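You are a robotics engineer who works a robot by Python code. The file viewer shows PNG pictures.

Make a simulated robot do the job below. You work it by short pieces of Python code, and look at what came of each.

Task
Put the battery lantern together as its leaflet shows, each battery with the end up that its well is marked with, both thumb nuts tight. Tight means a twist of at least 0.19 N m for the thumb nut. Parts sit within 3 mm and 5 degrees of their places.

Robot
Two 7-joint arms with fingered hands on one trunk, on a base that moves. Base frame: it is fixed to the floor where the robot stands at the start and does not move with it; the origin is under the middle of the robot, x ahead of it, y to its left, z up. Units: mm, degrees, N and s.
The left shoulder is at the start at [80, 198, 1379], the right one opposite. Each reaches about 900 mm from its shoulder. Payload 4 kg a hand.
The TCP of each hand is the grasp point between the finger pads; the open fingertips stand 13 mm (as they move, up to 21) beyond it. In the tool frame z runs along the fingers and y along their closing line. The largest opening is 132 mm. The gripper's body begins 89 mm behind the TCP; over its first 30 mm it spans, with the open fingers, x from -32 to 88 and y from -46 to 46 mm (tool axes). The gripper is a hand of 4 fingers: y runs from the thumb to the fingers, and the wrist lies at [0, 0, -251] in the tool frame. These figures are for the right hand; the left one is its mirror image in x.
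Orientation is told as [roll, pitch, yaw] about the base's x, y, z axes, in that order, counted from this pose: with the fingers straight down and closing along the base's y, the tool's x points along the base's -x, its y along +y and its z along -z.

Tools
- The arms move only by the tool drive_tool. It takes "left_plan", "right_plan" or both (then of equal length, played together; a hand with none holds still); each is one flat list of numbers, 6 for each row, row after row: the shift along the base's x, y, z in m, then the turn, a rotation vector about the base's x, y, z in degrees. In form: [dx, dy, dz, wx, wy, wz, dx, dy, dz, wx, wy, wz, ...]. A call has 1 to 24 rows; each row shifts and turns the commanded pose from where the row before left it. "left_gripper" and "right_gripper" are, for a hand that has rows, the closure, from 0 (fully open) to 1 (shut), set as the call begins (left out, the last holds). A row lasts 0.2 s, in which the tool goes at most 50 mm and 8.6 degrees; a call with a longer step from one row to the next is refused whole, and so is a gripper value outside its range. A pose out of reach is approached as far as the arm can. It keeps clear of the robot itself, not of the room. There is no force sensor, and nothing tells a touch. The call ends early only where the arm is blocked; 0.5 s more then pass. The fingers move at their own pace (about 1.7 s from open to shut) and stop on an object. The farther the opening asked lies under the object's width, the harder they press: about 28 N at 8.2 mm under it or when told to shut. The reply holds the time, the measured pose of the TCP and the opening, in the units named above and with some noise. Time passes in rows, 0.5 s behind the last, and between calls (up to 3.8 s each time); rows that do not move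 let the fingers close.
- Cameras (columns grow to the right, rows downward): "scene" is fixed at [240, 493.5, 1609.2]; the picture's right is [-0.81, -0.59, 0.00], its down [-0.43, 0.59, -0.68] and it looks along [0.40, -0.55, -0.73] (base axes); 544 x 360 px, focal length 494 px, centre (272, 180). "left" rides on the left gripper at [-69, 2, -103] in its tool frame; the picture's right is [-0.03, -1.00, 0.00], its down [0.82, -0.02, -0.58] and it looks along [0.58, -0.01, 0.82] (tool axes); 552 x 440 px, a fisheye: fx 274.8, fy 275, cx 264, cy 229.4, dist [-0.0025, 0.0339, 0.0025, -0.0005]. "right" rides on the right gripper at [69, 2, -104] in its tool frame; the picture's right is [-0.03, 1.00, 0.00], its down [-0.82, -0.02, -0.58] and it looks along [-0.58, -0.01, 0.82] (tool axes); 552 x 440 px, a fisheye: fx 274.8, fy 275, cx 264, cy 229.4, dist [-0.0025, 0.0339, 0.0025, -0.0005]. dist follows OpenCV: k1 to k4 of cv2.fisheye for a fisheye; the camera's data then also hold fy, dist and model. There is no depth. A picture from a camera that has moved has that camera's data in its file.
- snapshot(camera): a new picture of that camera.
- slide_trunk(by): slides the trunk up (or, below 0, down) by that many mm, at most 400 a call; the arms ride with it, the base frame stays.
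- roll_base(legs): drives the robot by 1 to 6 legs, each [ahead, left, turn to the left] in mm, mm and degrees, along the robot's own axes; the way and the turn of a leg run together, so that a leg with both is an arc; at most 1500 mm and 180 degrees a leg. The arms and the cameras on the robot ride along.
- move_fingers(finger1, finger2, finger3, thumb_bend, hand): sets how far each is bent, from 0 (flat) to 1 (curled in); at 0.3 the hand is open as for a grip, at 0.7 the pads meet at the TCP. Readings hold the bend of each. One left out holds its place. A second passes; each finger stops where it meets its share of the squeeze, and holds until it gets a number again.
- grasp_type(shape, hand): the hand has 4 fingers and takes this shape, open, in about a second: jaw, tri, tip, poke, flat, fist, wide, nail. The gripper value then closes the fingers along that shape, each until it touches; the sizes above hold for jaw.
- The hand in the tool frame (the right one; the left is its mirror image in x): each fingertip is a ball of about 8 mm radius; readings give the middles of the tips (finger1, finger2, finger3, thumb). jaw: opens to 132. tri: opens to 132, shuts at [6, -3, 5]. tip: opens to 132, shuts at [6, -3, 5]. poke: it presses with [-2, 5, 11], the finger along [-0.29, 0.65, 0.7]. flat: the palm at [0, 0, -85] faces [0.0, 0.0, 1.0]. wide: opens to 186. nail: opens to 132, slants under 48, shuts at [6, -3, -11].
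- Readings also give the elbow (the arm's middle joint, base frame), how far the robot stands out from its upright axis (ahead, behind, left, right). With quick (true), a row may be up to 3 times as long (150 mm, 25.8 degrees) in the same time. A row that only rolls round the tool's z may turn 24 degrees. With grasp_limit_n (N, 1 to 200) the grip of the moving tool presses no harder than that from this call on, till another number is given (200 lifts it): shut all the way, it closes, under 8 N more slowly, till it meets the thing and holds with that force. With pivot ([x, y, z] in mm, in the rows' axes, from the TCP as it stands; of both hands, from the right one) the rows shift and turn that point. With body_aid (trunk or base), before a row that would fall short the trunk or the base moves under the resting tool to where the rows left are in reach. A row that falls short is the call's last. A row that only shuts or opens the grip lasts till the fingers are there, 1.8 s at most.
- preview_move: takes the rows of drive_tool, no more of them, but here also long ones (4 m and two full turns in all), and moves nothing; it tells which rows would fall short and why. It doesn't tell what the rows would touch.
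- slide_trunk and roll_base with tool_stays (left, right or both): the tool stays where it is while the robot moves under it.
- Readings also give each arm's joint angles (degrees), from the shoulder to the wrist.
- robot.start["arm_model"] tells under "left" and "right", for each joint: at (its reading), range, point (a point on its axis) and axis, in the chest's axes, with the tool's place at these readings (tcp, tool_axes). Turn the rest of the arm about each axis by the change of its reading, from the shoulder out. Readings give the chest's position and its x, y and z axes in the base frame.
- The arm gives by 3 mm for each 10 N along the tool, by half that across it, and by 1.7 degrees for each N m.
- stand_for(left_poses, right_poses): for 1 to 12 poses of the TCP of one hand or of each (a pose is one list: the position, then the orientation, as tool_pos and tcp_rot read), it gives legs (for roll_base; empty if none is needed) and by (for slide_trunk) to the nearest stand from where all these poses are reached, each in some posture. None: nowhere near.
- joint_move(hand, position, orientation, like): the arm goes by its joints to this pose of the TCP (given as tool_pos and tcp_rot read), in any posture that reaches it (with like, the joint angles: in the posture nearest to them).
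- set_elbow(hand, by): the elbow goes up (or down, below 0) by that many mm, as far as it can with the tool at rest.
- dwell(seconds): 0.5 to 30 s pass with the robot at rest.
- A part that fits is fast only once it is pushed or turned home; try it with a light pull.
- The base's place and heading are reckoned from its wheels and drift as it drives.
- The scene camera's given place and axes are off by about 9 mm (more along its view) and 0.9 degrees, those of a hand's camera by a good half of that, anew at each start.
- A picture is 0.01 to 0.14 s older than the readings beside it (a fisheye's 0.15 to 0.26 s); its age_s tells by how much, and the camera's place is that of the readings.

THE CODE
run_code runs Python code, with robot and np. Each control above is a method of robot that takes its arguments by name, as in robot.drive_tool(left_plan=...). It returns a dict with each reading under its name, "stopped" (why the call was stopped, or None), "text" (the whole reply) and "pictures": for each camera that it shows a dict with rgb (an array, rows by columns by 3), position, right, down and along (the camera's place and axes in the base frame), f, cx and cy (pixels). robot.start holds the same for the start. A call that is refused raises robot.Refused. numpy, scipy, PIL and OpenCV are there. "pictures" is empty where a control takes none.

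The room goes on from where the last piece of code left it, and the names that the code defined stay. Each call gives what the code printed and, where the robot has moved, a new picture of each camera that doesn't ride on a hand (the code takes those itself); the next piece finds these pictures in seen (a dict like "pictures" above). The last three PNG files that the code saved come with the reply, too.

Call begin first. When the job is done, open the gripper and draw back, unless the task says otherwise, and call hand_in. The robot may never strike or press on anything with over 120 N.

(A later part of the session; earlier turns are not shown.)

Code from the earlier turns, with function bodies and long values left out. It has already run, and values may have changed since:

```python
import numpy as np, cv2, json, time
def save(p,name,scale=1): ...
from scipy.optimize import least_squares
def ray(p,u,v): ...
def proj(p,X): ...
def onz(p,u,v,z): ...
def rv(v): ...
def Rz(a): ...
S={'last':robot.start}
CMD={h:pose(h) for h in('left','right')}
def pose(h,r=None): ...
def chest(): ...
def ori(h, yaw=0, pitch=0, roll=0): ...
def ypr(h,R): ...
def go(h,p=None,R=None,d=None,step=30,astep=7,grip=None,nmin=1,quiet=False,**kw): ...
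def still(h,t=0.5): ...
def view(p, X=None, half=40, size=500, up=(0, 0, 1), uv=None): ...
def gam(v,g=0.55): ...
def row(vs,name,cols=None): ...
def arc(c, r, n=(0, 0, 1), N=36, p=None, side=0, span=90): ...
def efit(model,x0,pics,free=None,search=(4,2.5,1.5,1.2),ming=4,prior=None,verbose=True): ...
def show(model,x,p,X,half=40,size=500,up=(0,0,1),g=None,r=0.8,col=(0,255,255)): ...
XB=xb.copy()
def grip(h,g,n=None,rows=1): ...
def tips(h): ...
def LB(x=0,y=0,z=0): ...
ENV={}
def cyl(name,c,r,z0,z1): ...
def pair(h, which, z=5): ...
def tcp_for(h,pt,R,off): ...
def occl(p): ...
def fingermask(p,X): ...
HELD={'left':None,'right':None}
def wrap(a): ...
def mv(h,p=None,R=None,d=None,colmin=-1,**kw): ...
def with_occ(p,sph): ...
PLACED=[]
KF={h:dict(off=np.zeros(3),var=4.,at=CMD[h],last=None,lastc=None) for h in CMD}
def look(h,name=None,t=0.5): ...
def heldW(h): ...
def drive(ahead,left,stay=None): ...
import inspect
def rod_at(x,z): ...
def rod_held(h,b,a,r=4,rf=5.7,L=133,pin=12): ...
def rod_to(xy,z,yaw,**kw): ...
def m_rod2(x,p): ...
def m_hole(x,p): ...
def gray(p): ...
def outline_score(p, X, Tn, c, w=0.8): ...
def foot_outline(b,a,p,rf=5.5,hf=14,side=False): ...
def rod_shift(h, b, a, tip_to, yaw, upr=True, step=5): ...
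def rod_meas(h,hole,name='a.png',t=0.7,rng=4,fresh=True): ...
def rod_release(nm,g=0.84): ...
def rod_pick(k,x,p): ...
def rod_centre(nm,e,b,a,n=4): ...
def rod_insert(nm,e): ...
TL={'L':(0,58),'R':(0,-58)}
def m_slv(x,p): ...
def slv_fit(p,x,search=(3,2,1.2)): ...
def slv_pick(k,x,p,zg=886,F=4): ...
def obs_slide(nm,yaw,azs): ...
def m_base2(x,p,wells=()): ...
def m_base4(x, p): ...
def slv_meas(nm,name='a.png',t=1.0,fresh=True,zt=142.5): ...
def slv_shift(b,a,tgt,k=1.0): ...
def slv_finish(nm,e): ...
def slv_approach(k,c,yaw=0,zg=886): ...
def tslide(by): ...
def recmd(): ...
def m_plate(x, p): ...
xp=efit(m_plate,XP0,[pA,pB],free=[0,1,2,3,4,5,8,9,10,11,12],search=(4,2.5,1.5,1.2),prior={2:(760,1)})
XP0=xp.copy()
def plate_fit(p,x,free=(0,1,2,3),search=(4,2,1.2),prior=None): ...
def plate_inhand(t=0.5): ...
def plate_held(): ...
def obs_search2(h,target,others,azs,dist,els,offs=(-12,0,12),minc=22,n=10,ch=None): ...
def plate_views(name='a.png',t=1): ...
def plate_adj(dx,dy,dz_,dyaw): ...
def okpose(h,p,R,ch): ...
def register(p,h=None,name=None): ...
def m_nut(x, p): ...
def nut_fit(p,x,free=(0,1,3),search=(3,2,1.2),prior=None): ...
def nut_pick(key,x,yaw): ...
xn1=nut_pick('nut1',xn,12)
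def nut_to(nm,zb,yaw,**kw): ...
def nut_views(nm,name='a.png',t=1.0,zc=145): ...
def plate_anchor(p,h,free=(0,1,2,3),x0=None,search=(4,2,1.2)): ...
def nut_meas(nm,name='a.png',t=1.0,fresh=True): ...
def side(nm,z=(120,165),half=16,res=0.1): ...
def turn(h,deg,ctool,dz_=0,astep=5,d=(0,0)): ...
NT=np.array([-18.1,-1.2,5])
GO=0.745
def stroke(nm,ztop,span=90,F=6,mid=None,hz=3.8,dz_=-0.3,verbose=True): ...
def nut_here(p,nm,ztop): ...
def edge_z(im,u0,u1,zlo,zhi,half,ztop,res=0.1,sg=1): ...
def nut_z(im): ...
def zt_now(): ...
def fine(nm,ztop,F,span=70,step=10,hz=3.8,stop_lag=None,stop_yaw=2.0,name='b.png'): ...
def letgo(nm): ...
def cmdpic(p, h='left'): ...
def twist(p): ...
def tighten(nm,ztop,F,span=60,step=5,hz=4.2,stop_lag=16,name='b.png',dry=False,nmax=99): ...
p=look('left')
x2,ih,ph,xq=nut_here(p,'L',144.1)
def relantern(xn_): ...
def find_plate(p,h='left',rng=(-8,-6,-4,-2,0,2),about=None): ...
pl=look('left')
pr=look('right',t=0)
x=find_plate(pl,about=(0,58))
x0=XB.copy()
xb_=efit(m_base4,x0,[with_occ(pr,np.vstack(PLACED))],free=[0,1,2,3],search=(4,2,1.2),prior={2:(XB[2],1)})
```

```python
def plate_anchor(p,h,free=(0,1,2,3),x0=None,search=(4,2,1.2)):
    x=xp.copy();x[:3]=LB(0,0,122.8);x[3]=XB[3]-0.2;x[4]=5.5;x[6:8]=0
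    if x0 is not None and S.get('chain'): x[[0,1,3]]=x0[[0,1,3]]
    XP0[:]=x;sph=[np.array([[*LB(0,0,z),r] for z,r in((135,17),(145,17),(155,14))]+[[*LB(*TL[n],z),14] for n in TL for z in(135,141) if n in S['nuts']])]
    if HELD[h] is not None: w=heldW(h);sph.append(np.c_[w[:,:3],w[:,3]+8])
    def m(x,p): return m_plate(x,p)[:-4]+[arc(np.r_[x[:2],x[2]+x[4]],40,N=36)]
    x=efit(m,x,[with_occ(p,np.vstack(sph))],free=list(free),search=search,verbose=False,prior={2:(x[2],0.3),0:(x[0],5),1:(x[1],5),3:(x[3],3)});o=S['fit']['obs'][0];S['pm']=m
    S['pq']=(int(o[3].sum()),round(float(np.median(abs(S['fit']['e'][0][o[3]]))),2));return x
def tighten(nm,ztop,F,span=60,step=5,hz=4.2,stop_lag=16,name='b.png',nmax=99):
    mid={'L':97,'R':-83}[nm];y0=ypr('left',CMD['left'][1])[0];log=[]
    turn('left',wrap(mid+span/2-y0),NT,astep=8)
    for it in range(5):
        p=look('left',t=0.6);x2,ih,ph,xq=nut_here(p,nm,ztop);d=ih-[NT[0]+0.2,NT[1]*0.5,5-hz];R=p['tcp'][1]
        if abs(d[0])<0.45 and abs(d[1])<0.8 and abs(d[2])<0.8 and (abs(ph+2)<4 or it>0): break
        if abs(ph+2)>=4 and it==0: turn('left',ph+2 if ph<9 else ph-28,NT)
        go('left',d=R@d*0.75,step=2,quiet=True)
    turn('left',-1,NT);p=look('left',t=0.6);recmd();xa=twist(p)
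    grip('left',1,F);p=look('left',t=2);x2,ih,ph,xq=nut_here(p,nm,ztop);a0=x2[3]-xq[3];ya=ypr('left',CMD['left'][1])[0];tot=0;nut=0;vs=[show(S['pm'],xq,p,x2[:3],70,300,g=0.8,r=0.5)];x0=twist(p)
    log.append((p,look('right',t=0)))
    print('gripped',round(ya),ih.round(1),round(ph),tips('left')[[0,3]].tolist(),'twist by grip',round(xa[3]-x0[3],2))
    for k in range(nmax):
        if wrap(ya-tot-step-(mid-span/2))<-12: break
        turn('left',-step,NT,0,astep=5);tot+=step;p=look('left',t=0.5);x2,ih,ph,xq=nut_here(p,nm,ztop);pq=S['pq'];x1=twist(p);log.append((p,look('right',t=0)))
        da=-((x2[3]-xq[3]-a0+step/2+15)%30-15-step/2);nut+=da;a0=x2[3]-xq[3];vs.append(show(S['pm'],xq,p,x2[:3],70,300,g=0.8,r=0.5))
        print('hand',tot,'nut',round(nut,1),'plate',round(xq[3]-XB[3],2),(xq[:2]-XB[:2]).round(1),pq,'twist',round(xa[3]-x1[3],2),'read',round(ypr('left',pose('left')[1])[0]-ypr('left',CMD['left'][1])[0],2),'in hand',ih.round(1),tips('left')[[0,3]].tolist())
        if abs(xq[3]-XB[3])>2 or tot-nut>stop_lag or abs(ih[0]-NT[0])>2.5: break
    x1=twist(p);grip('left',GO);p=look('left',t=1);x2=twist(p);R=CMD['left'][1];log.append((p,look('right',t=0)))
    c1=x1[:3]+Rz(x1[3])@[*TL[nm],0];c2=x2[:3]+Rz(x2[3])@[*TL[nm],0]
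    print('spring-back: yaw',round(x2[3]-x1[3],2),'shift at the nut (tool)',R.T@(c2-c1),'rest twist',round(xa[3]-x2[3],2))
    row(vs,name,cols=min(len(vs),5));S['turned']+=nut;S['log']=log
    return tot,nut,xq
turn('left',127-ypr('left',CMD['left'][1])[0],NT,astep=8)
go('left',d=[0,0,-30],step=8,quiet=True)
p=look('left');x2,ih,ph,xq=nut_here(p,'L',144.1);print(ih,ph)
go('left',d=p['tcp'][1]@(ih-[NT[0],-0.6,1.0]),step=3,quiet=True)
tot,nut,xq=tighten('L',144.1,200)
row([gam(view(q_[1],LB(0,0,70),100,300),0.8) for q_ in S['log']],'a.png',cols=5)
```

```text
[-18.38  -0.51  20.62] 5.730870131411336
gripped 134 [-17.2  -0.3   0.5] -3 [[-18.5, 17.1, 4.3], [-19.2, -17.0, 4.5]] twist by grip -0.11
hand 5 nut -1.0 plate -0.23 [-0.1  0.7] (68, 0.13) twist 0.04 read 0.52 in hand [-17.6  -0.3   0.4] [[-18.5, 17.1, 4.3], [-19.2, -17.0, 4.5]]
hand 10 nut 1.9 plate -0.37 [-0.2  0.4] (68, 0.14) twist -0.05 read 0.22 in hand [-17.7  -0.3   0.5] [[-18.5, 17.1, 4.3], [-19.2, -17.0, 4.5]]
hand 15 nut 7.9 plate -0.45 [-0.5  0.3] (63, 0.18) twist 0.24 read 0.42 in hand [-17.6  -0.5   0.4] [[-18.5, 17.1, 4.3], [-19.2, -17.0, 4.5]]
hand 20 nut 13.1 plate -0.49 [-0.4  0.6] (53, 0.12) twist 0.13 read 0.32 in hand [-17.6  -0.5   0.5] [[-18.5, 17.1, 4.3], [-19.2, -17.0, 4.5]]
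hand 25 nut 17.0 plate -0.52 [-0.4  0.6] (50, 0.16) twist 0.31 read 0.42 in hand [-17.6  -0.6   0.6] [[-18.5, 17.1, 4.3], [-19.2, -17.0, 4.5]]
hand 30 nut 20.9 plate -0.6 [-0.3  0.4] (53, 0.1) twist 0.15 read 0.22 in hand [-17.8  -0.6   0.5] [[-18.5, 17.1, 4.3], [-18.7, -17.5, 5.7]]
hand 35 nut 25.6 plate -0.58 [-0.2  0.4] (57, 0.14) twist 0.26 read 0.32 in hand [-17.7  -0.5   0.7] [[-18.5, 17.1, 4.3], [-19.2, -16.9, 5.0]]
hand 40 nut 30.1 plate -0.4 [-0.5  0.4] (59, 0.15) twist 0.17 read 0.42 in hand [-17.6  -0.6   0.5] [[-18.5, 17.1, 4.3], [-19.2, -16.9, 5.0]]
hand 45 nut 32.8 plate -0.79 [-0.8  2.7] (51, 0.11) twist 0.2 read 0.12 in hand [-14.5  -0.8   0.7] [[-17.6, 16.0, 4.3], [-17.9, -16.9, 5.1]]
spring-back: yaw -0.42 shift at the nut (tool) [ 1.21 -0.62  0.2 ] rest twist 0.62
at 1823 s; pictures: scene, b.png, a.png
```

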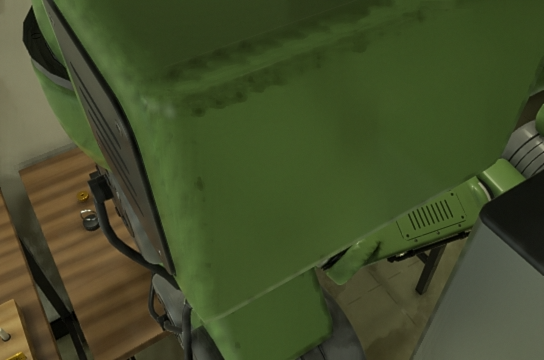

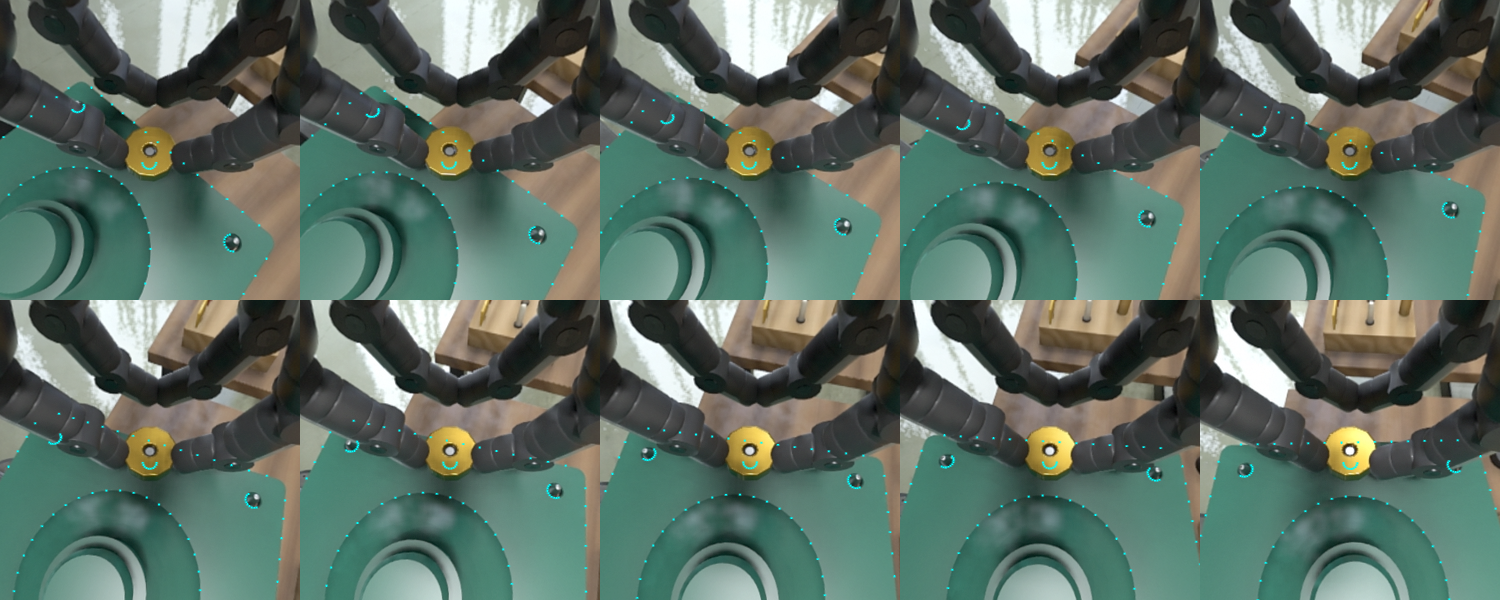

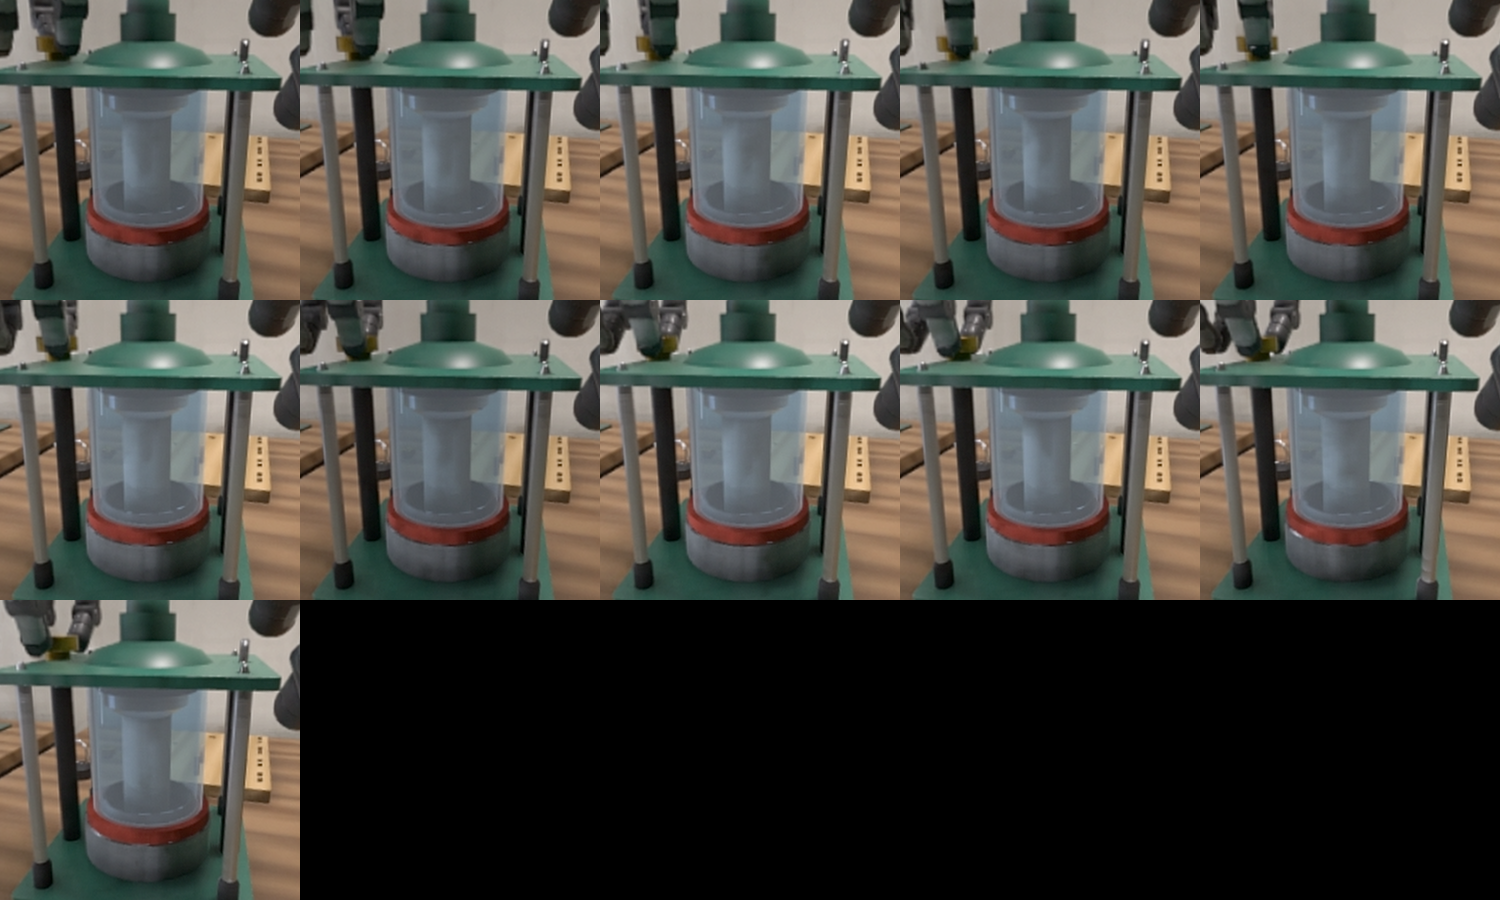

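```python
def hp(p):
    g=np.log(p['rgb'].astype(np.float32).mean(2)+12);g=cv2.GaussianBlur(g,(0,0),0.8)-cv2.GaussianBlur(g,(0,0),6)
    return np.clip(128+g*260,0,255).astype(np.uint8)
def ego(p1,p2,name=None):
    # motion of the hand camera from p1 to p2 (work frame), from the table and the room
    a,b=hp(p1),hp(p2);u=cv2.goodFeaturesToTrack(a,900,0.01,6,blockSize=7).reshape(-1,2)
    v,ok,er=cv2.calcOpticalFlowPyrLK(a,b,u,None,winSize=(15,15),maxLevel=1,criteria=(3,50,0.001));v=v.reshape(-1,2)
    D=np.array([ray(p1,*k)[1] for k in u]);o=p1['position'];s=(760-o[2])/np.minimum(D[:,2],-1e-3);X=o+D*s[:,None]
    ontab=(X[:,0]>492)&(X[:,0]<1030)&(X[:,1]<628)&(X[:,1]>-400)&(D[:,2]<0);nb=(X[:,0]>480)&(X[:,0]<1100)&(X[:,1]>=628)&(X[:,1]<1700)&(D[:,2]<0)
    sf=np.minimum(-o[2]/np.minimum(D[:,2],-1e-3),3500);X=np.where((ontab|nb)[:,None],X,o+D*sf[:,None])
    Xp=o+D*((924-o[2])/np.minimum(D[:,2],-1e-3))[:,None];Lp=(Xp-LB())@Rz(XB[3]);lant=(abs(Lp[:,:2]).max(1)<80)
    q=dict(p1);O=occl(p1).copy();O[:,3]+=7;q['occ']=O;good=(ok.ravel()>0)&~lant&~fingermask(q,X)&(np.hypot(u[:,0]-264,u[:,1]-229)<300)&(u.min(1)>10)&(u[:,0]<541)&(u[:,1]<429)&(X[:,0]>380)
    X,u,v=X[good],u[good],v[good]
    def f(y):
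        A=rv(y[:3]);q=dict(p1);q['position']=o+y[3:]
        for k in('right','down','along'): q[k]=A@p1[k]
        return (proj(q,X)-v).ravel()
    r=least_squares(f,np.zeros(6),loss='cauchy',f_scale=0.08);e=np.hypot(*r.fun.reshape(-1,2).T);sd=0.1*np.sqrt(np.diag(np.linalg.pinv(r.jac.T@r.jac)))
    if name:
        im=p1['rgb'].copy()
        for k,ee in zip(u,e): cv2.circle(im,(int(k[0]),int(k[1])),2,(0,255,0) if ee<0.2 else (255,0,0),-1)
        save(im,name)
    t_,R=p1['tcp'];c=t_+R@NT;dn=r.x[3:]+np.cross(np.radians(r.x[:3]),c-o)
    return r.x[:3],R.T@dn,int((e<0.2).sum()),len(e),round(float(np.median(e)),3),round(float(sd[2]),3)
print(ego(S['log'][-2][0],S['log'][-1][0],'a.png'))
p1=look('left');p2=look('left');print('no motion',ego(p1,p2))
pr=look('right',t=0);xb_=efit(m_base4,XB,[with_occ(pr,np.vstack(PLACED))],free=[0,1,2,3],search=(4,2,1.2),prior={2:(XB[2],1)})
for q_ in(S['log'][0][1],S['log'][-3][1],S['log'][-2][1]): efit(m_base4,XB,[with_occ(q_,np.vstack(PLACED))],free=[0,1,2,3],search=(4,2,1.2),prior={2:(XB[2],1)})
```

```text
(array([ 0.02, -0.03,  0.01]), array([ 3.03,  0.36, -0.34]), 45, 59, 0.084, 0.01)
no motion (array([-0., -0., -0.]), array([ 0.03, -0.01, -0.03]), 68, 75, 0.049, 0.008)
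fit [584.92 394.8  795.69   6.55  19.    11.57   8.47  55.     3.54  70.  ] | sd [0.23 0.1  0.24 0.1 ] | med [0.21] n [81]
fit [585.38 394.74 795.37   6.82  19.    11.57   8.47  55.     3.54  70.  ] | sd [0.22 0.1  0.22 0.09] | med [0.21] n [80]
fit [585.64 394.66 795.3    6.8   19.    11.57   8.47  55.     3.54  70.  ] | sd [0.22 0.1  0.21 0.09] | med [0.19] n [79]
fit [585.37 395.24 795.01   6.54  19.    11.57   8.47  55.     3.54  70.  ] | sd [0.22 0.1  0.22 0.09] | med [0.21] n [79]
at 1824 s; pictures: scene, a.png
```

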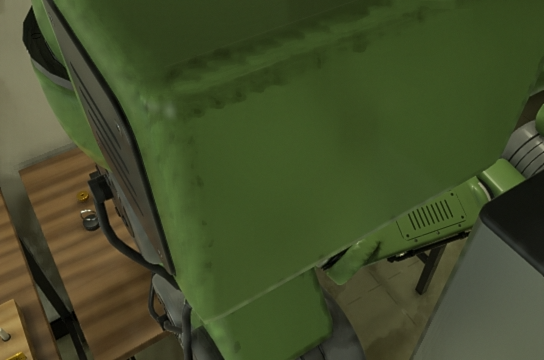

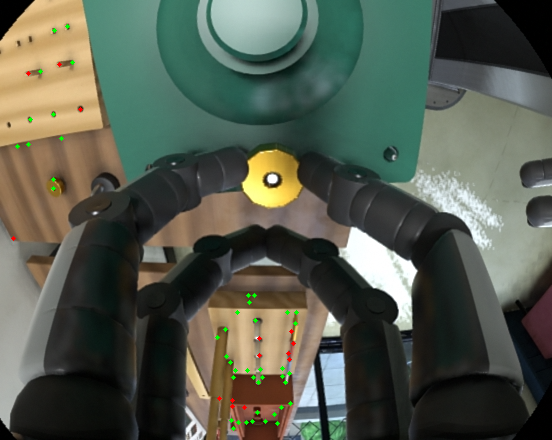

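```python
def centre_on(nm,ztop,yaw=None,hz=4.2,ph0=-2,x0=-0.4):
    if yaw is not None: turn('left',wrap(yaw-ypr('left',CMD['left'][1])[0]),NT,astep=8)
    for it in range(6):
        p=look('left',t=0.6);x2,ih,ph,xq=nut_here(p,nm,ztop);d=ih-[NT[0]+x0,NT[1]*0.5,5-hz];R=p['tcp'][1];dp=(ph-ph0+15)%30-15
        if abs(d[0])<0.4 and abs(d[1])<0.7 and abs(d[2])<0.8 and (abs(dp)<3.5 or it>1): break
        if abs(dp)>=3.5 and it<2: turn('left',dp,NT)
        go('left',d=R@d*0.75,step=2,quiet=True)
    return p,x2,ih,ph,xq
def load_test(nm,ztop,deg,F=200,yaw=None,step=3,**kw):
    p,x2,ih,ph,xq=centre_on(nm,ztop,yaw,**kw);a0=x2[3]-xq[3]
    turn('left',-1,NT);p0=look('left',t=0.6)
    grip('left',1,F);p1=look('left',t=2);w,d,*q=ego(p0,p1);print('yaw',round(ypr('left',CMD['left'][1])[0]),'in hand',ih.round(1),'ph',round(ph),'grip moved the hand',w,d)
    turn('left',-deg,NT,astep=step);pa=look('left',t=0.5);x3,ih3,ph3,xq3=nut_here(pa,nm,ztop);tp=tips('left')[[0,3]].tolist()
    pb=look('left',t=1);w1,d1,*q=ego(pa,pb)
    grip('left',GO);pc=look('left',t=1);w,d,*q=ego(pa,pc);x4,ih4,ph4,xq4=nut_here(pc,nm,ztop);adv=-((x4[3]-xq4[3]-a0+20)%30-20)
    print('  turned',deg,'in hand',ih3.round(1),'ph',round(ph3),tp,'| relax in 1 s',w1[2].round(3),'| spring-back',w,'shift',d,q,'=> twist',round(-w[2]/1.7,3),'N m; nut went',round(adv,1),'plate',round(xq4[3]-XB[3],2))
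    S['lt']=(p0,p1,pa,pc,x3);return -w[2]/1.7,adv
T_,adv=load_test('L',144.1,8,yaw=110)
T_,adv=load_test('L',144.1,14)
row([gam(view(q_,S['lt'][4][:3],22,300),0.8) for q_ in S['lt'][:4]],'a.png')
```

```text
yaw 99 in hand [-18.5  -0.6   1.2] ph -2 grip moved the hand [ 0.05 -0.01 -0.  ] [-0.03 -0.12  0.57]
  turned 8 in hand [-18.5  -0.2  -0.3] ph 7 [[-18.0, 16.6, 4.2], [-18.9, -17.5, 4.2]] | relax in 1 s 0.012 | spring-back [-0.08  0.01 -0.34] shift [-0.72 -0.16 -0.88] [45, 61, 0.113, 0.011] => twist 0.199 N m; nut went -1.9 plate -0.87
yaw 100 in hand [-18.1  -0.4   1.1] ph -3 grip moved the hand [ 0.06  0.03 -0.04] [ 0.06 -0.16  0.79]
  turned 14 in hand [-18.3  -1.    0.6] ph 7 [[-18.6, 16.8, 4.4], [-19.5, -18.3, 5.5]] | relax in 1 s 0.012 | spring-back [-0.09  0.01 -0.34] shift [-0.66  0.39 -0.8 ] [40, 56, 0.13, 0.012] => twist 0.199 N m; nut went 4.0 plate -0.85
at 1855 s; pictures: scene, a.png
```

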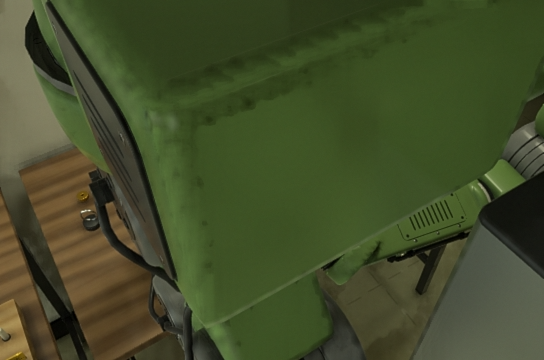

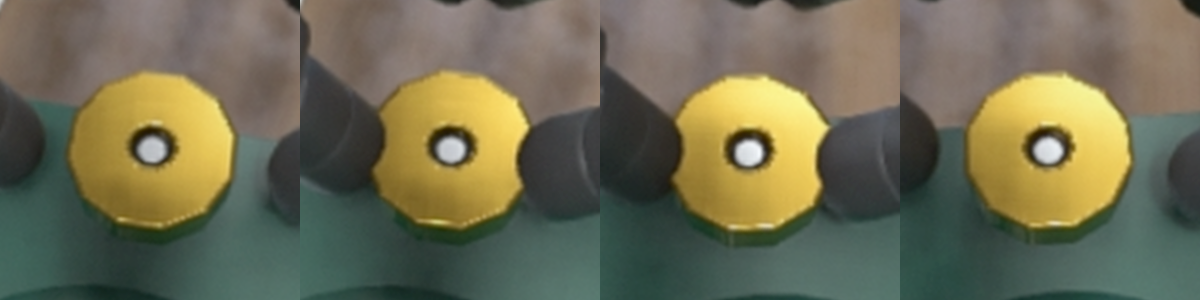

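```python
vs=[]
for k in range(3):
    T_,adv=load_test('L',144.1,20,yaw=112)
    vs+=[gam(view(q_,S['lt'][4][:3],22,300),0.8) for q_ in S['lt'][:4]]
    if T_>0.3 or T_<0.1: break
row(vs,'a.png',cols=4)
```

```text
yaw 126 in hand [-18.4  -0.8   1.1] ph -3 grip moved the hand [ 0.12  0.02 -0.08] [-0.06 -0.02  1.02]
  turned 20 in hand [-18.4  -0.7   0.1] ph 9 [[-18.2, 17.0, 4.1], [-18.6, -17.2, 3.7]] | relax in 1 s 0.045 | spring-back [-0.    0.01 -0.66] shift [-0.95 -0.19 -0.62] [36, 46, 0.118, 0.023] => twist 0.387 N m; nut went 7.5 plate -0.69
at 1870 s; pictures: scene, a.png
```

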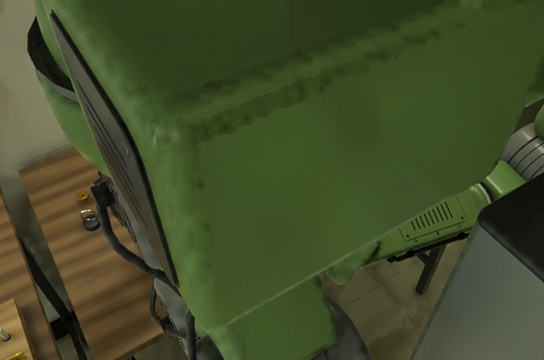

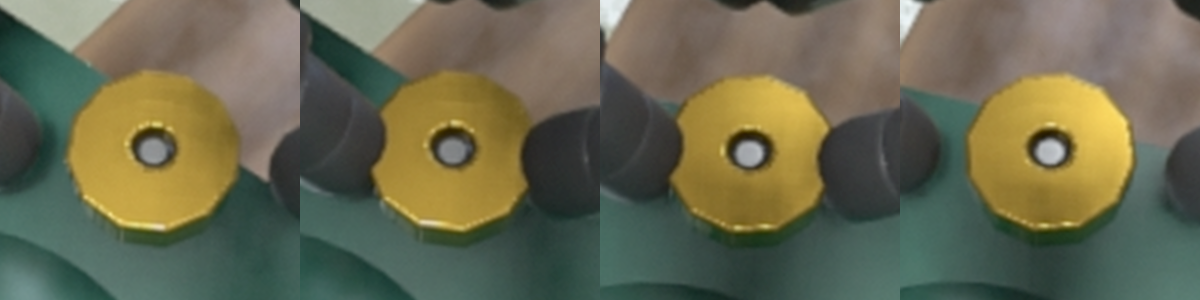

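```python
vs=[]
for deg in(2,5,18):
    T_,adv=load_test('L',144.1,deg,yaw=112)
    vs+=[gam(view(q_,S['lt'][4][:3],22,300),0.8) for q_ in S['lt'][:4]]
row(vs,'a.png',cols=4)
```

```text
yaw 118 in hand [-18.6  -1.    0.5] ph -5 grip moved the hand [ 0.04  0.   -0.08] [ 0.02 -0.2   0.71]
  turned 2 in hand [-18.5  -0.5  -0.3] ph -2 [[-18.1, 16.6, 3.3], [-18.5, -16.5, 4.3]] | relax in 1 s 0.008 | spring-back [-0.14 -0.05 -0.09] shift [ 0.36 -0.38 -0.91] [29, 38, 0.11, 0.034] => twist 0.054 N m; nut went -0.9 plate -0.43
yaw 116 in hand [-18.4  -0.8   0.8] ph -2 grip moved the hand [ 0.06  0.08 -0.04] [-0.03 -0.    0.56]
  turned 5 in hand [-18.7  -0.8   0.6] ph 4 [[-18.0, 17.9, 4.6], [-19.7, -18.6, 3.4]] | relax in 1 s 0.01 | spring-back [-0.02 -0.01 -0.11] shift [-0.04  0.58 -0.74] [26, 33, 0.074, 0.027] => twist 0.062 N m; nut went -0.3 plate -0.75
yaw 117 in hand [-18.9  -0.2   0.7] ph -3 grip moved the hand [ 0.19  0.14 -0.02] [-0.49 -0.43  1.25]
  turned 18 in hand [-18.9  -0.1   0.2] ph 8 [[-17.9, 17.9, 4.2], [-19.3, -16.9, 4.0]] | relax in 1 s -0.001 | spring-back [-0.01 -0.02 -0.24] shift [-0.58  0.63  0.38] [45, 62, 0.109, 0.012] => twist 0.14 N m; nut went 5.6 plate -0.73
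at 1909 s; pictures: scene, a.png
```

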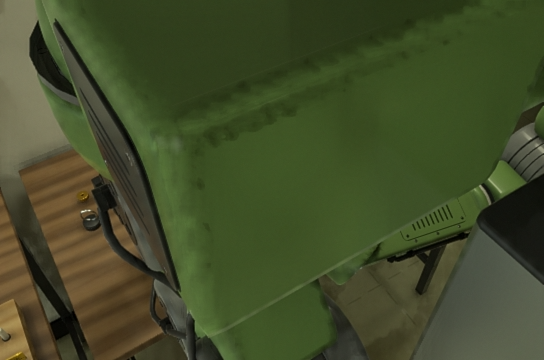

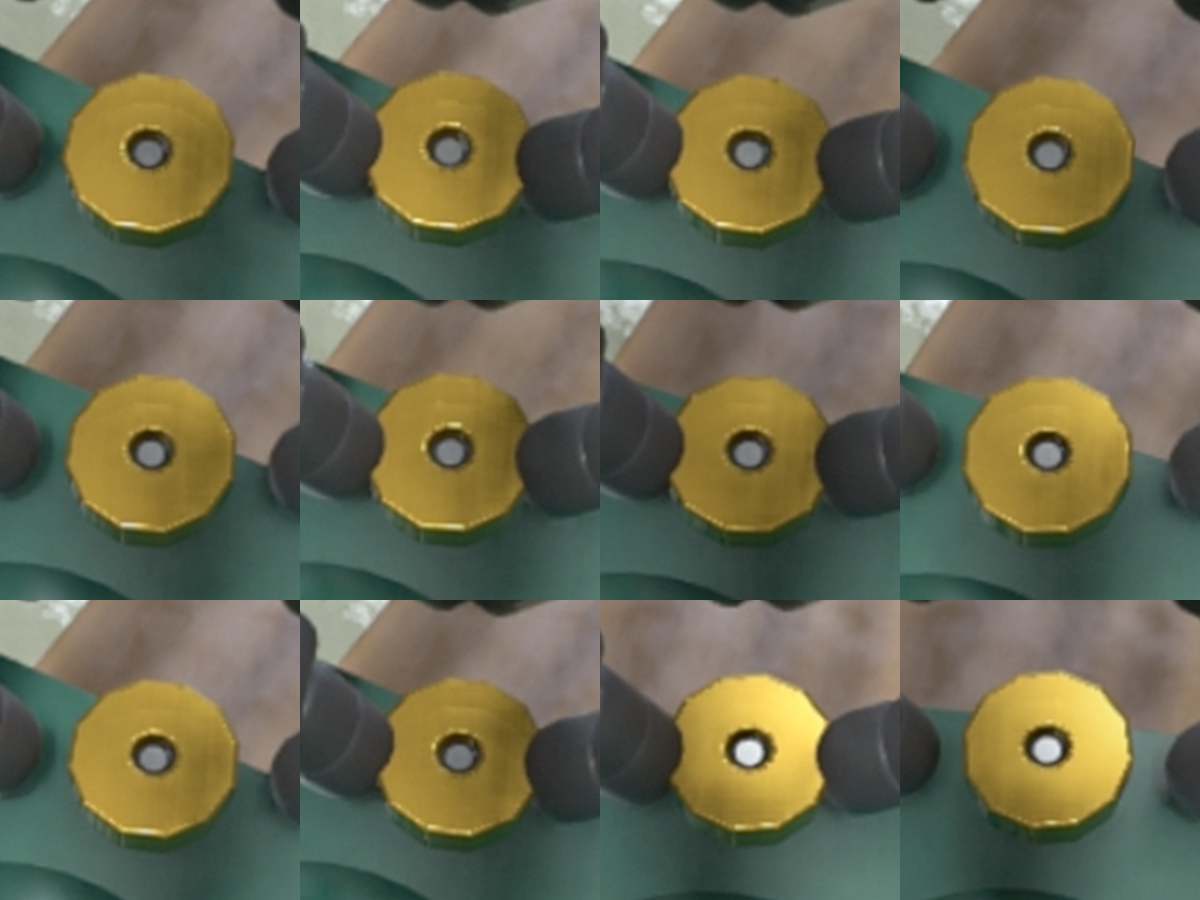

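```python
src=inspect.getsource(load_test).replace("'N m; nut went'","'corrected',round(-w[2]/1.7+d[1]/0.15*0.018,3),'N m; nut went'").replace("return -w[2]/1.7,adv","return -w[2]/1.7+d[1]/0.15*0.018,adv");exec(src)
vs=[]
for k in range(4):
    T_,adv=load_test('L',144.0,20,yaw=112,x0=-0.2)
    vs+=[gam(view(q_,S['lt'][4][:3],22,240),0.8) for q_ in S['lt'][:4]]
    if adv<2 or T_<0.1: break
row(vs,'a.png',cols=4)
```

```text
yaw 111 in hand [-18.6  -0.6   0.7] ph -5 grip moved the hand [ 0.09  0.05 -0.12] [-0.3  -0.55  1.05]
  turned 20 in hand [-15.   -0.4   0.3] ph 15 [[-17.6, 16.8, 3.8], [-19.4, -16.7, 4.6]] | relax in 1 s -0.16 | spring-back [0.03 0.09 0.01] shift [ 3.11  0.3  -0.6 ] [48, 65, 0.126, 0.012] => twist -0.004 corrected 0.032 N m; nut went 1.9 plate -1.0
at 1921 s; pictures: scene, a.png
```

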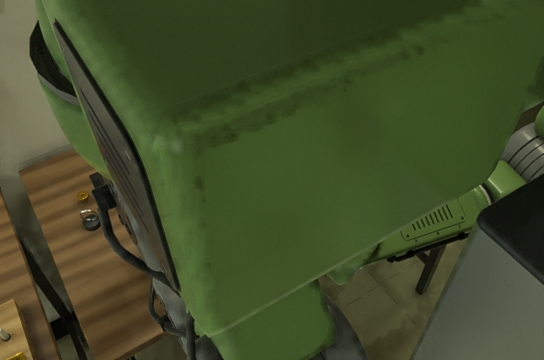

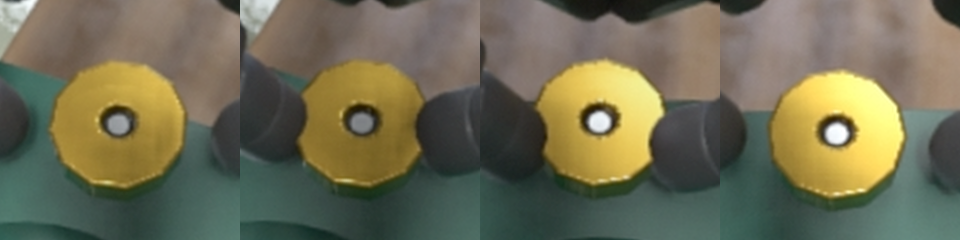

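```python
vs=[]
for k in range(2):
    T_,adv=load_test('L',144.0,15,yaw=112,x0=-0.9)
    vs+=[gam(view(q_,S['lt'][4][:3],22,240),0.8) for q_ in S['lt'][:4]]
row(vs,'a.png',cols=4)
pr=look('right',t=0);xb_=efit(m_base4,XB,[with_occ(pr,np.vstack(PLACED))],free=[0,1,2,3],search=(4,2,1.2),prior={2:(XB[2],1)})
```

```text
yaw 105 in hand [-18.9  -0.2   0.9] ph -2 grip moved the hand [0.06 0.   0.01] [-0.07  0.09  0.81]
  turned 15 in hand [-19.1  -0.5   0.9] ph 11 [[-17.5, 17.0, 3.9], [-20.0, -18.2, 5.0]] | relax in 1 s 0.036 | spring-back [-0.06 -0.04 -0.52] shift [-0.97 -0.7  -0.68] [45, 61, 0.12, 0.012] => twist 0.304 corrected 0.219 N m; nut went 1.9 plate -0.71
yaw 102 in hand [-19.2  -0.6   0.7] ph -2 grip moved the hand [ 0.07 -0.01 -0.06] [-0.04  0.13  1.09]
  turned 15 in hand [-19.2  -0.3  -0.2] ph 11 [[-18.7, 16.8, 4.3], [-19.8, -17.4, 3.5]] | relax in 1 s 0.145 | spring-back [-0.11  0.1  -0.54] shift [-0.59  0.43 -1.37] [42, 64, 0.124, 0.011] => twist 0.318 corrected 0.37 N m; nut went 2.1 plate -0.82
fit [584.69 395.29 796.77   6.46  19.    11.57   8.47  55.     3.54  70.  ] | sd [0.23 0.1  0.22 0.09] | med [0.23] n [81]
at 1949 s; pictures: scene, a.png
```

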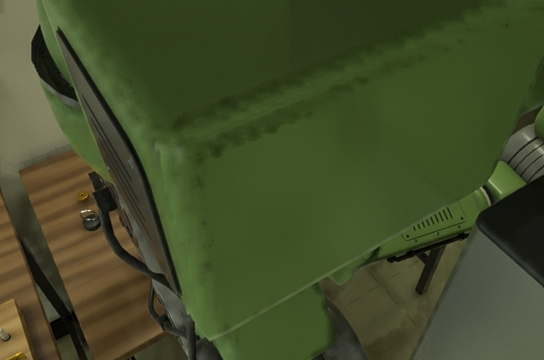

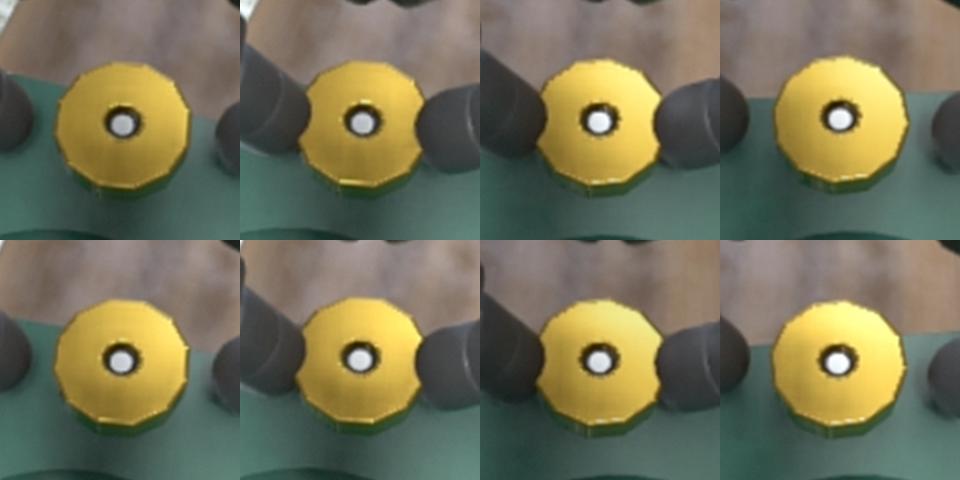

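```python
relantern(np.array([585.3,394.0,0,6.5]))
mv('left',d=[0,0,55],step=10,quiet=True,minc=-3,skip=['L_nutL'])
mv('left',[690,470,1000],[30,0],quiet=True)
mv('right',[470,270,940],[42,48],quiet=True);mv('right',[480,200,930],[55,40],quiet=True)
drive(82,0)
register(look('right'),'right','b.png');print(chest()[0])
mv('left',[800,500,950],[0,0],quiet=True)
mv('right',[570,190,980],[55,30],quiet=True)
tslide(1315-chest()[0][2]);recmd()
pA=look('left')
mv('left',[871,536,830],[0,0],quiet=True);pB=look('left')
row([gam(view(pA,[815,540,770],70,600),0.8),gam(view(pB,[853,536,770],25,600),0.8)],'a.png')
```

```text
chest [ 246.39  270.44 1373.6 ] []
seen [585.28 393.77 796.5    6.35] score 85
[ 247.02  270.19 1373.6 ]
trunk -69.7 read-cmd [1.23 0.31 1.1 ] t 1963.8
at 1966 s; pictures: scene, b.png, a.png
```

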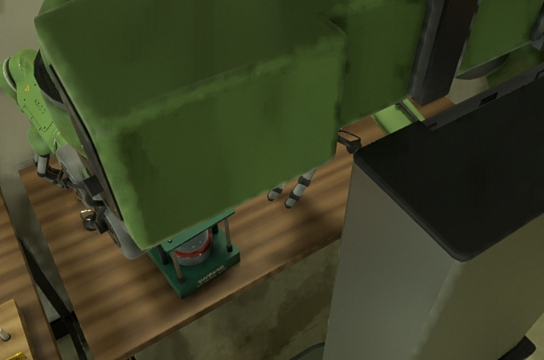

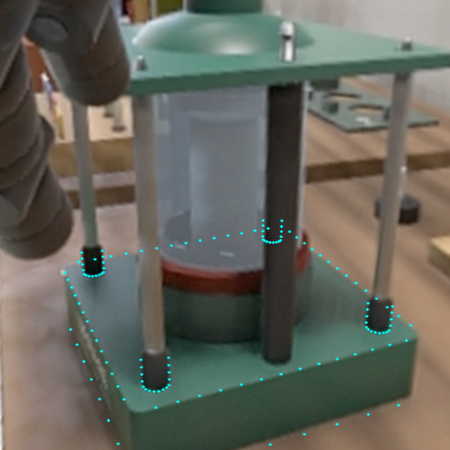

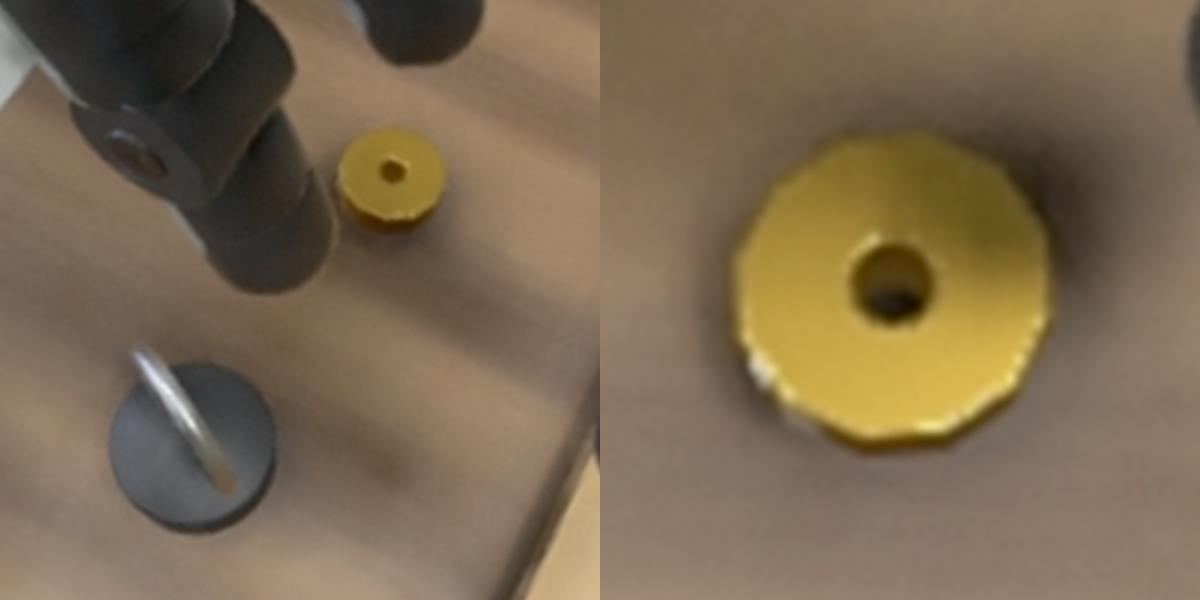

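```python
x0=xn1.copy();x0[:4]=[*onz(view(pB,[853,536,770],25,600),293,285,775),5];x0[6:8]=0
x=nut_fit(pB,x0,free=(0,1,3));print(x)
cyl('nut2',x,13,760,775)
xn1=nut_pick('nut2',x,x[3])
```

```text
[853.08 536.54 775.     6.93  12.5    3.5    0.     0.  ]
[853.35 537.05 774.73   6.33] [ 0.15 -0.04 14.09]
[853.27 537.34 776.23   7.16] [ 0.  -0.8 -5.2]
[853.1  537.08 776.18   7.44] [-0.36  0.06 -5.31]
[[-18.1, 18.8, 5.8], [18.0, 5.9, 6.5], [17.7, -7.4, 6.1], [-18.7, -19.3, 6.2]]
in hand [-18.84  -0.64  -0.35] [6.89 1.4  0.22]
in hand [-18.2   -0.09   1.43] [ 7.43 -1.3   0.36]
at 1977 s; pictures: scene, a.png
```

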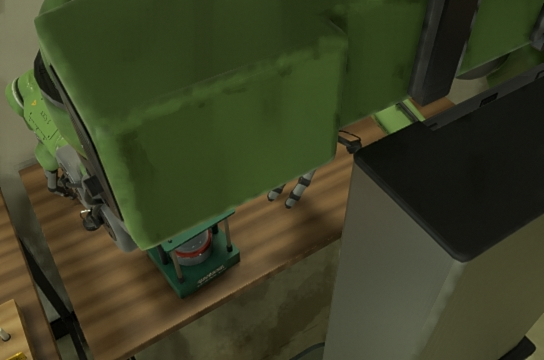

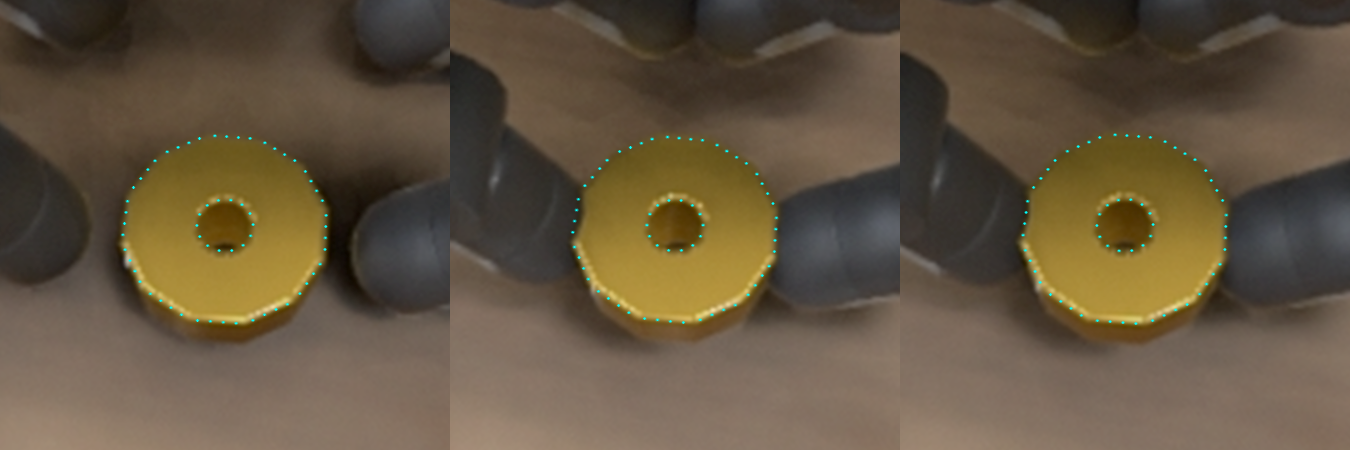

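```python
mv('left',d=[-10,0,70],step=15,quiet=True)
tslide(1402-chest()[0][2]);recmd()
oth=[(tcp_for('left',LB(0,-58,141),ori('left',y_),pair('left','cam')),ori('left',y_),24,24) for y_ in(-36,-83,-130)]
print([okpose('left',o[0],o[1],chest()[0]) for o in oth])
res=obs_search2('right',LB(0,-58,136),oth,azs=(30,40,50,60,70),dist=(200,225,250),els=(0,4),n=14)
```

```text
trunk 85.1 read-cmd [ 0.92  0.4  -0.19] t 1980.3
[(27, 32), (27, 34), (24, 34)]
(200, 0, [521.0, 294.0, 952.0], [30, 67], 13, 96, (29.7, 'L_plate', 'camfing'), (217.5, 'L_plate', 'arm'), [-94.0, -65.0, 42.0, 99.0, -51.0, -71.0, 23.0])
(200, 4, [522.0, 295.0, 958.0], [30, 63], 18, 91, (27.5, 'left:farfing', 'farfing'), (220.3, 'L_plate', 'arm'), [-89.0, -65.0, 42.0, 103.0, -45.0, -69.0, 14.0])
(200, 0, [529.0, 283.0, 952.0], [40, 67], 17, 69, (27.1, 'left:farfing', 'farfing'), (222.1, 'L_plate', 'arm'), [-67.0, -65.0, 29.0, 109.0, -62.0, -31.0, -3.0])
(200, 4, [531.0, 284.0, 933.0], [40, 51], 15, 60, (23.1, 'L_plate', 'farfing'), (212.3, 'L_plate', 'arm'), [-57.0, -63.0, 34.0, 113.0, -12.0, -43.0, -49.0])
(200, 4, [531.0, 284.0, 958.0], [40, 63], 15, 66, (24.0, 'left:farfing', 'farfing'), (224.8, 'L_plate', 'arm'), [-64.0, -66.0, 31.0, 113.0, -44.0, -32.0, -21.0])
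(200, 0, [538.0, 271.0, 903.0], [50, 43], 21, 35, (22.2, 'L_plate', 'farfing'), (199.6, 'L_plate', 'arm'), [-33.0, -63.0, 41.0, 106.0, 30.0, -51.0, -101.0])
(200, 0, [541.0, 274.0, 927.0], [50, 55], 16, 30, (23.4, 'L_plate', 'farfing'), (215.6, 'L_plate', 'arm'), [-27.0, -63.0, 33.0, 110.0, 45.0, -38.0, -125.0])
(200, 0, [540.0, 273.0, 952.0], [50, 67], 15, 20, (27.4, 'left:farfing', 'farfing'), (228.7, 'L_plate', 'arm'), [-18.0, -65.0, 31.0, 108.0, 80.0, -36.0, -163.0])
(200, 4, [537.0, 270.0, 909.0], [50, 39], 21, 37, (22.3, 'L_plate', 'farfing'), (202.6, 'L_plate', 'arm'), [-34.0, -62.0, 42.0, 108.0, 28.0, -60.0, -94.0])
(200, 4, [541.0, 274.0, 933.0], [50, 51], 15, 32, (25.4, 'L_plate', 'farfing'), (218.4, 'L_plate', 'arm'), [-29.0, -63.0, 34.0, 113.0, 37.0, -44.0, -113.0])
(200, 4, [541.0, 274.0, 958.0], [50, 63], 13, 24, (24.5, 'left:farfing', 'farfing'), (231.2, 'L_plate', 'arm'), [-22.0, -66.0, 32.0, 112.0, 65.0, -35.0, -146.0])
(200, 0, [552.0, 266.0, 927.0], [60, 55], 23, 9, (23.3, 'L_plate', 'farfing'), (223.6, 'L_plate', 'arm'), [-6.0, -62.0, 41.0, 103.0, 70.0, -66.0, -146.0])
(200, 4, [552.0, 266.0, 933.0], [60, 51], 22, 12, (25.3, 'L_plate', 'farfing'), (226.0, 'L_plate', 'arm'), [-10.0, -66.0, 48.0, 102.0, 64.0, -66.0, -139.0])
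(200, 0, [564.0, 257.0, 903.0], [70, 43], 26, 9, (23.0, 'L_plate', 'farfing'), (215.9, 'L_plate', 'arm'), [-7.0, -63.0, 61.0, 86.0, 64.0, -80.0, -141.0])
at 1980 s; pictures: scene
```

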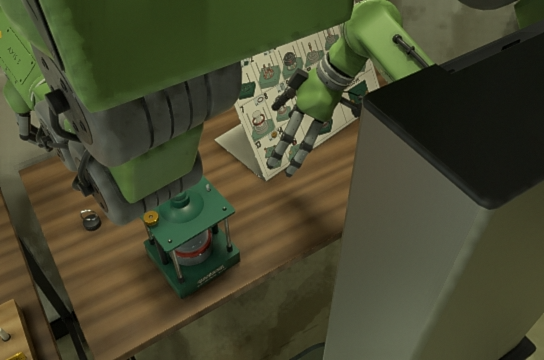

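```python
mv('right',[540,220,930],[52,38],quiet=True);mv('right',[531,262,906],[50,42])
mv('left',[760,440,985],[-20,0],quiet=True,step=20);mv('left',[680,340,985],[-38,0],quiet=True,step=20)
for h in CMD: KF[h]['var']=4
look('left');look('right',t=0);recmd()
nut_to('R',162,-38,step=12);nut_to('R',151,-38,step=5,minc=2)
e=nut_meas('R')
```

```text
right pos [529.61 262.47 907.6 ] ypr [50.14 41.9   0.1 ] err [-1.39  0.47  1.6 ] open 131.8 q [-32, -61, 34, 116, 31, -58, -98] t 1982.4
holder: nut-tie [ 0.09 -2.97  8.45] in hand [-17.91   0.15   1.43] tilt [-1.89 -2.41] plate [ -0.22   2.15 122.91] -0.32 (66, 0.19)
at 1991 s; pictures: scene, a.png
```

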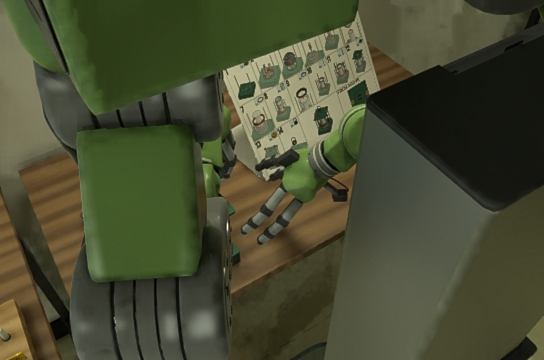

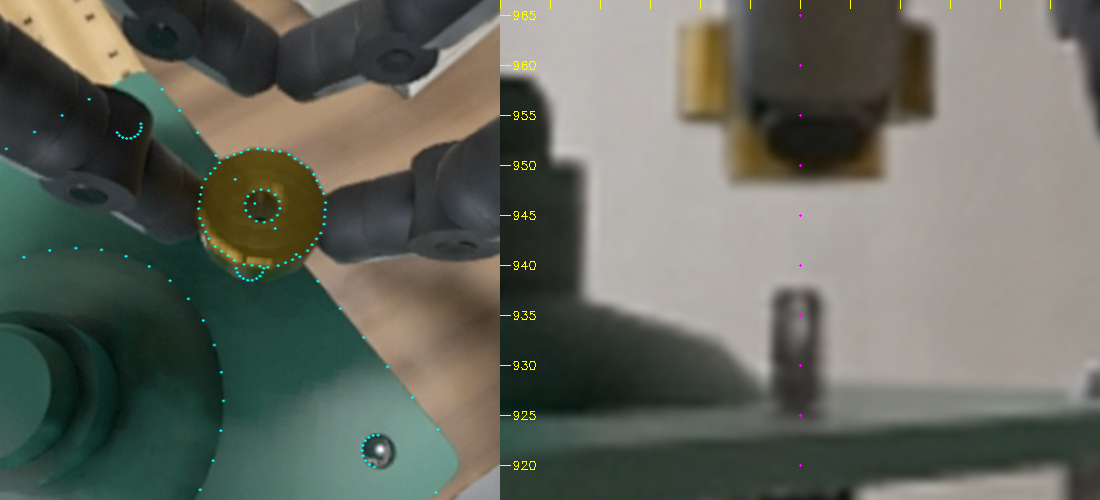

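```python
go('left',d=[1.0,2.5,-7.5],step=2,quiet=True)
e=nut_meas('R')
```

```text
holder: nut-tie [ 0.33 -0.13  1.06] in hand [-18.04   0.22   1.24] tilt [-2.41 -3.07] plate [ -0.08   1.96 123.04] -0.37 (71, 0.19)
at 1994 s; pictures: scene, a.png
```

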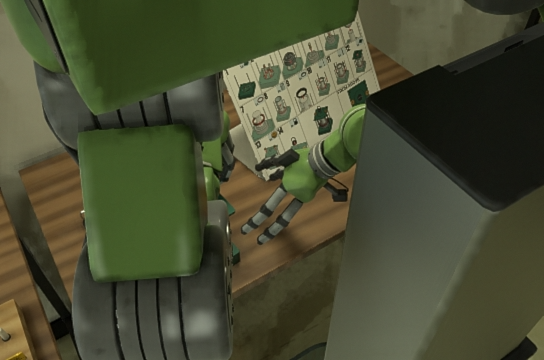

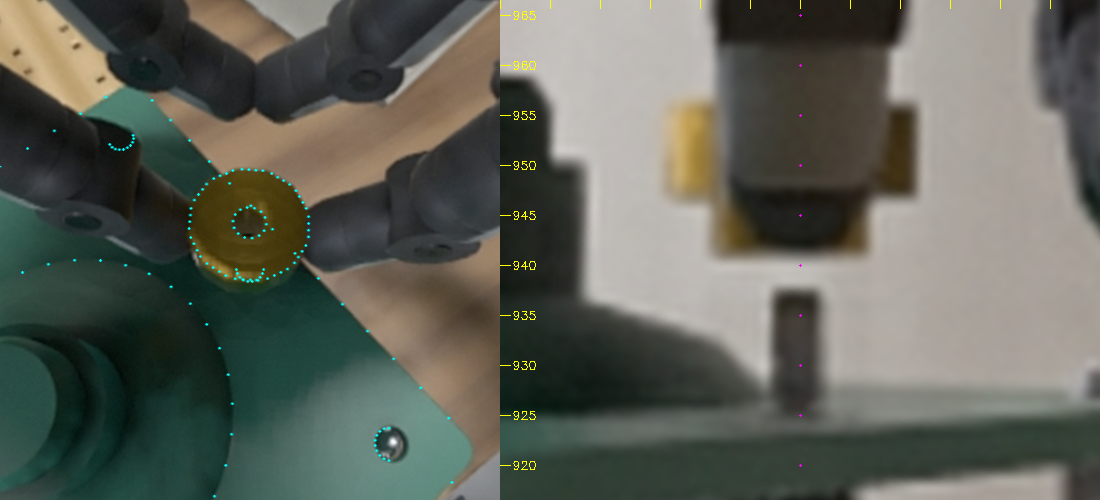

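```python
go('left',d=[0.4,-0.3,-2.0],step=1,quiet=True);ims=[];pprev=look('left')
for st_ in(2.5,2.5,2.5,2,1.2,1.0):
    go('left',d=[0,0,-st_],step=1.3,quiet=True);p=look('left');w,d,*q=ego(pprev,p);pprev=p
    print(st_,'moved (tool)',d.round(2),q,tips('left')[[0,3]].tolist());ims.append(side('R',half=14))
    if d[2]<st_*0.4: break
row(ims,'a.png')
e=nut_meas('R','b.png',t=0.5)
```

```text
2.5 moved (tool) [2.3  0.09 2.13] [17, 34, 0.202, 0.01] [[-17.7, 18.0, 4.3], [-18.8, -18.1, 6.0]]
2.5 moved (tool) [ 2.   -0.11  0.06] [19, 32, 0.13, 0.01] [[-17.7, 18.0, 4.3], [-18.8, -18.1, 6.0]]
holder: nut-tie [ 1.27 -0.24 -5.7 ] in hand [-18.05   0.22   1.28] tilt [-3.21 -2.97] plate [ -0.69   1.64 123.17] -0.24 (74, 0.24)
at 1998 s; pictures: scene, a.png, b.png
```

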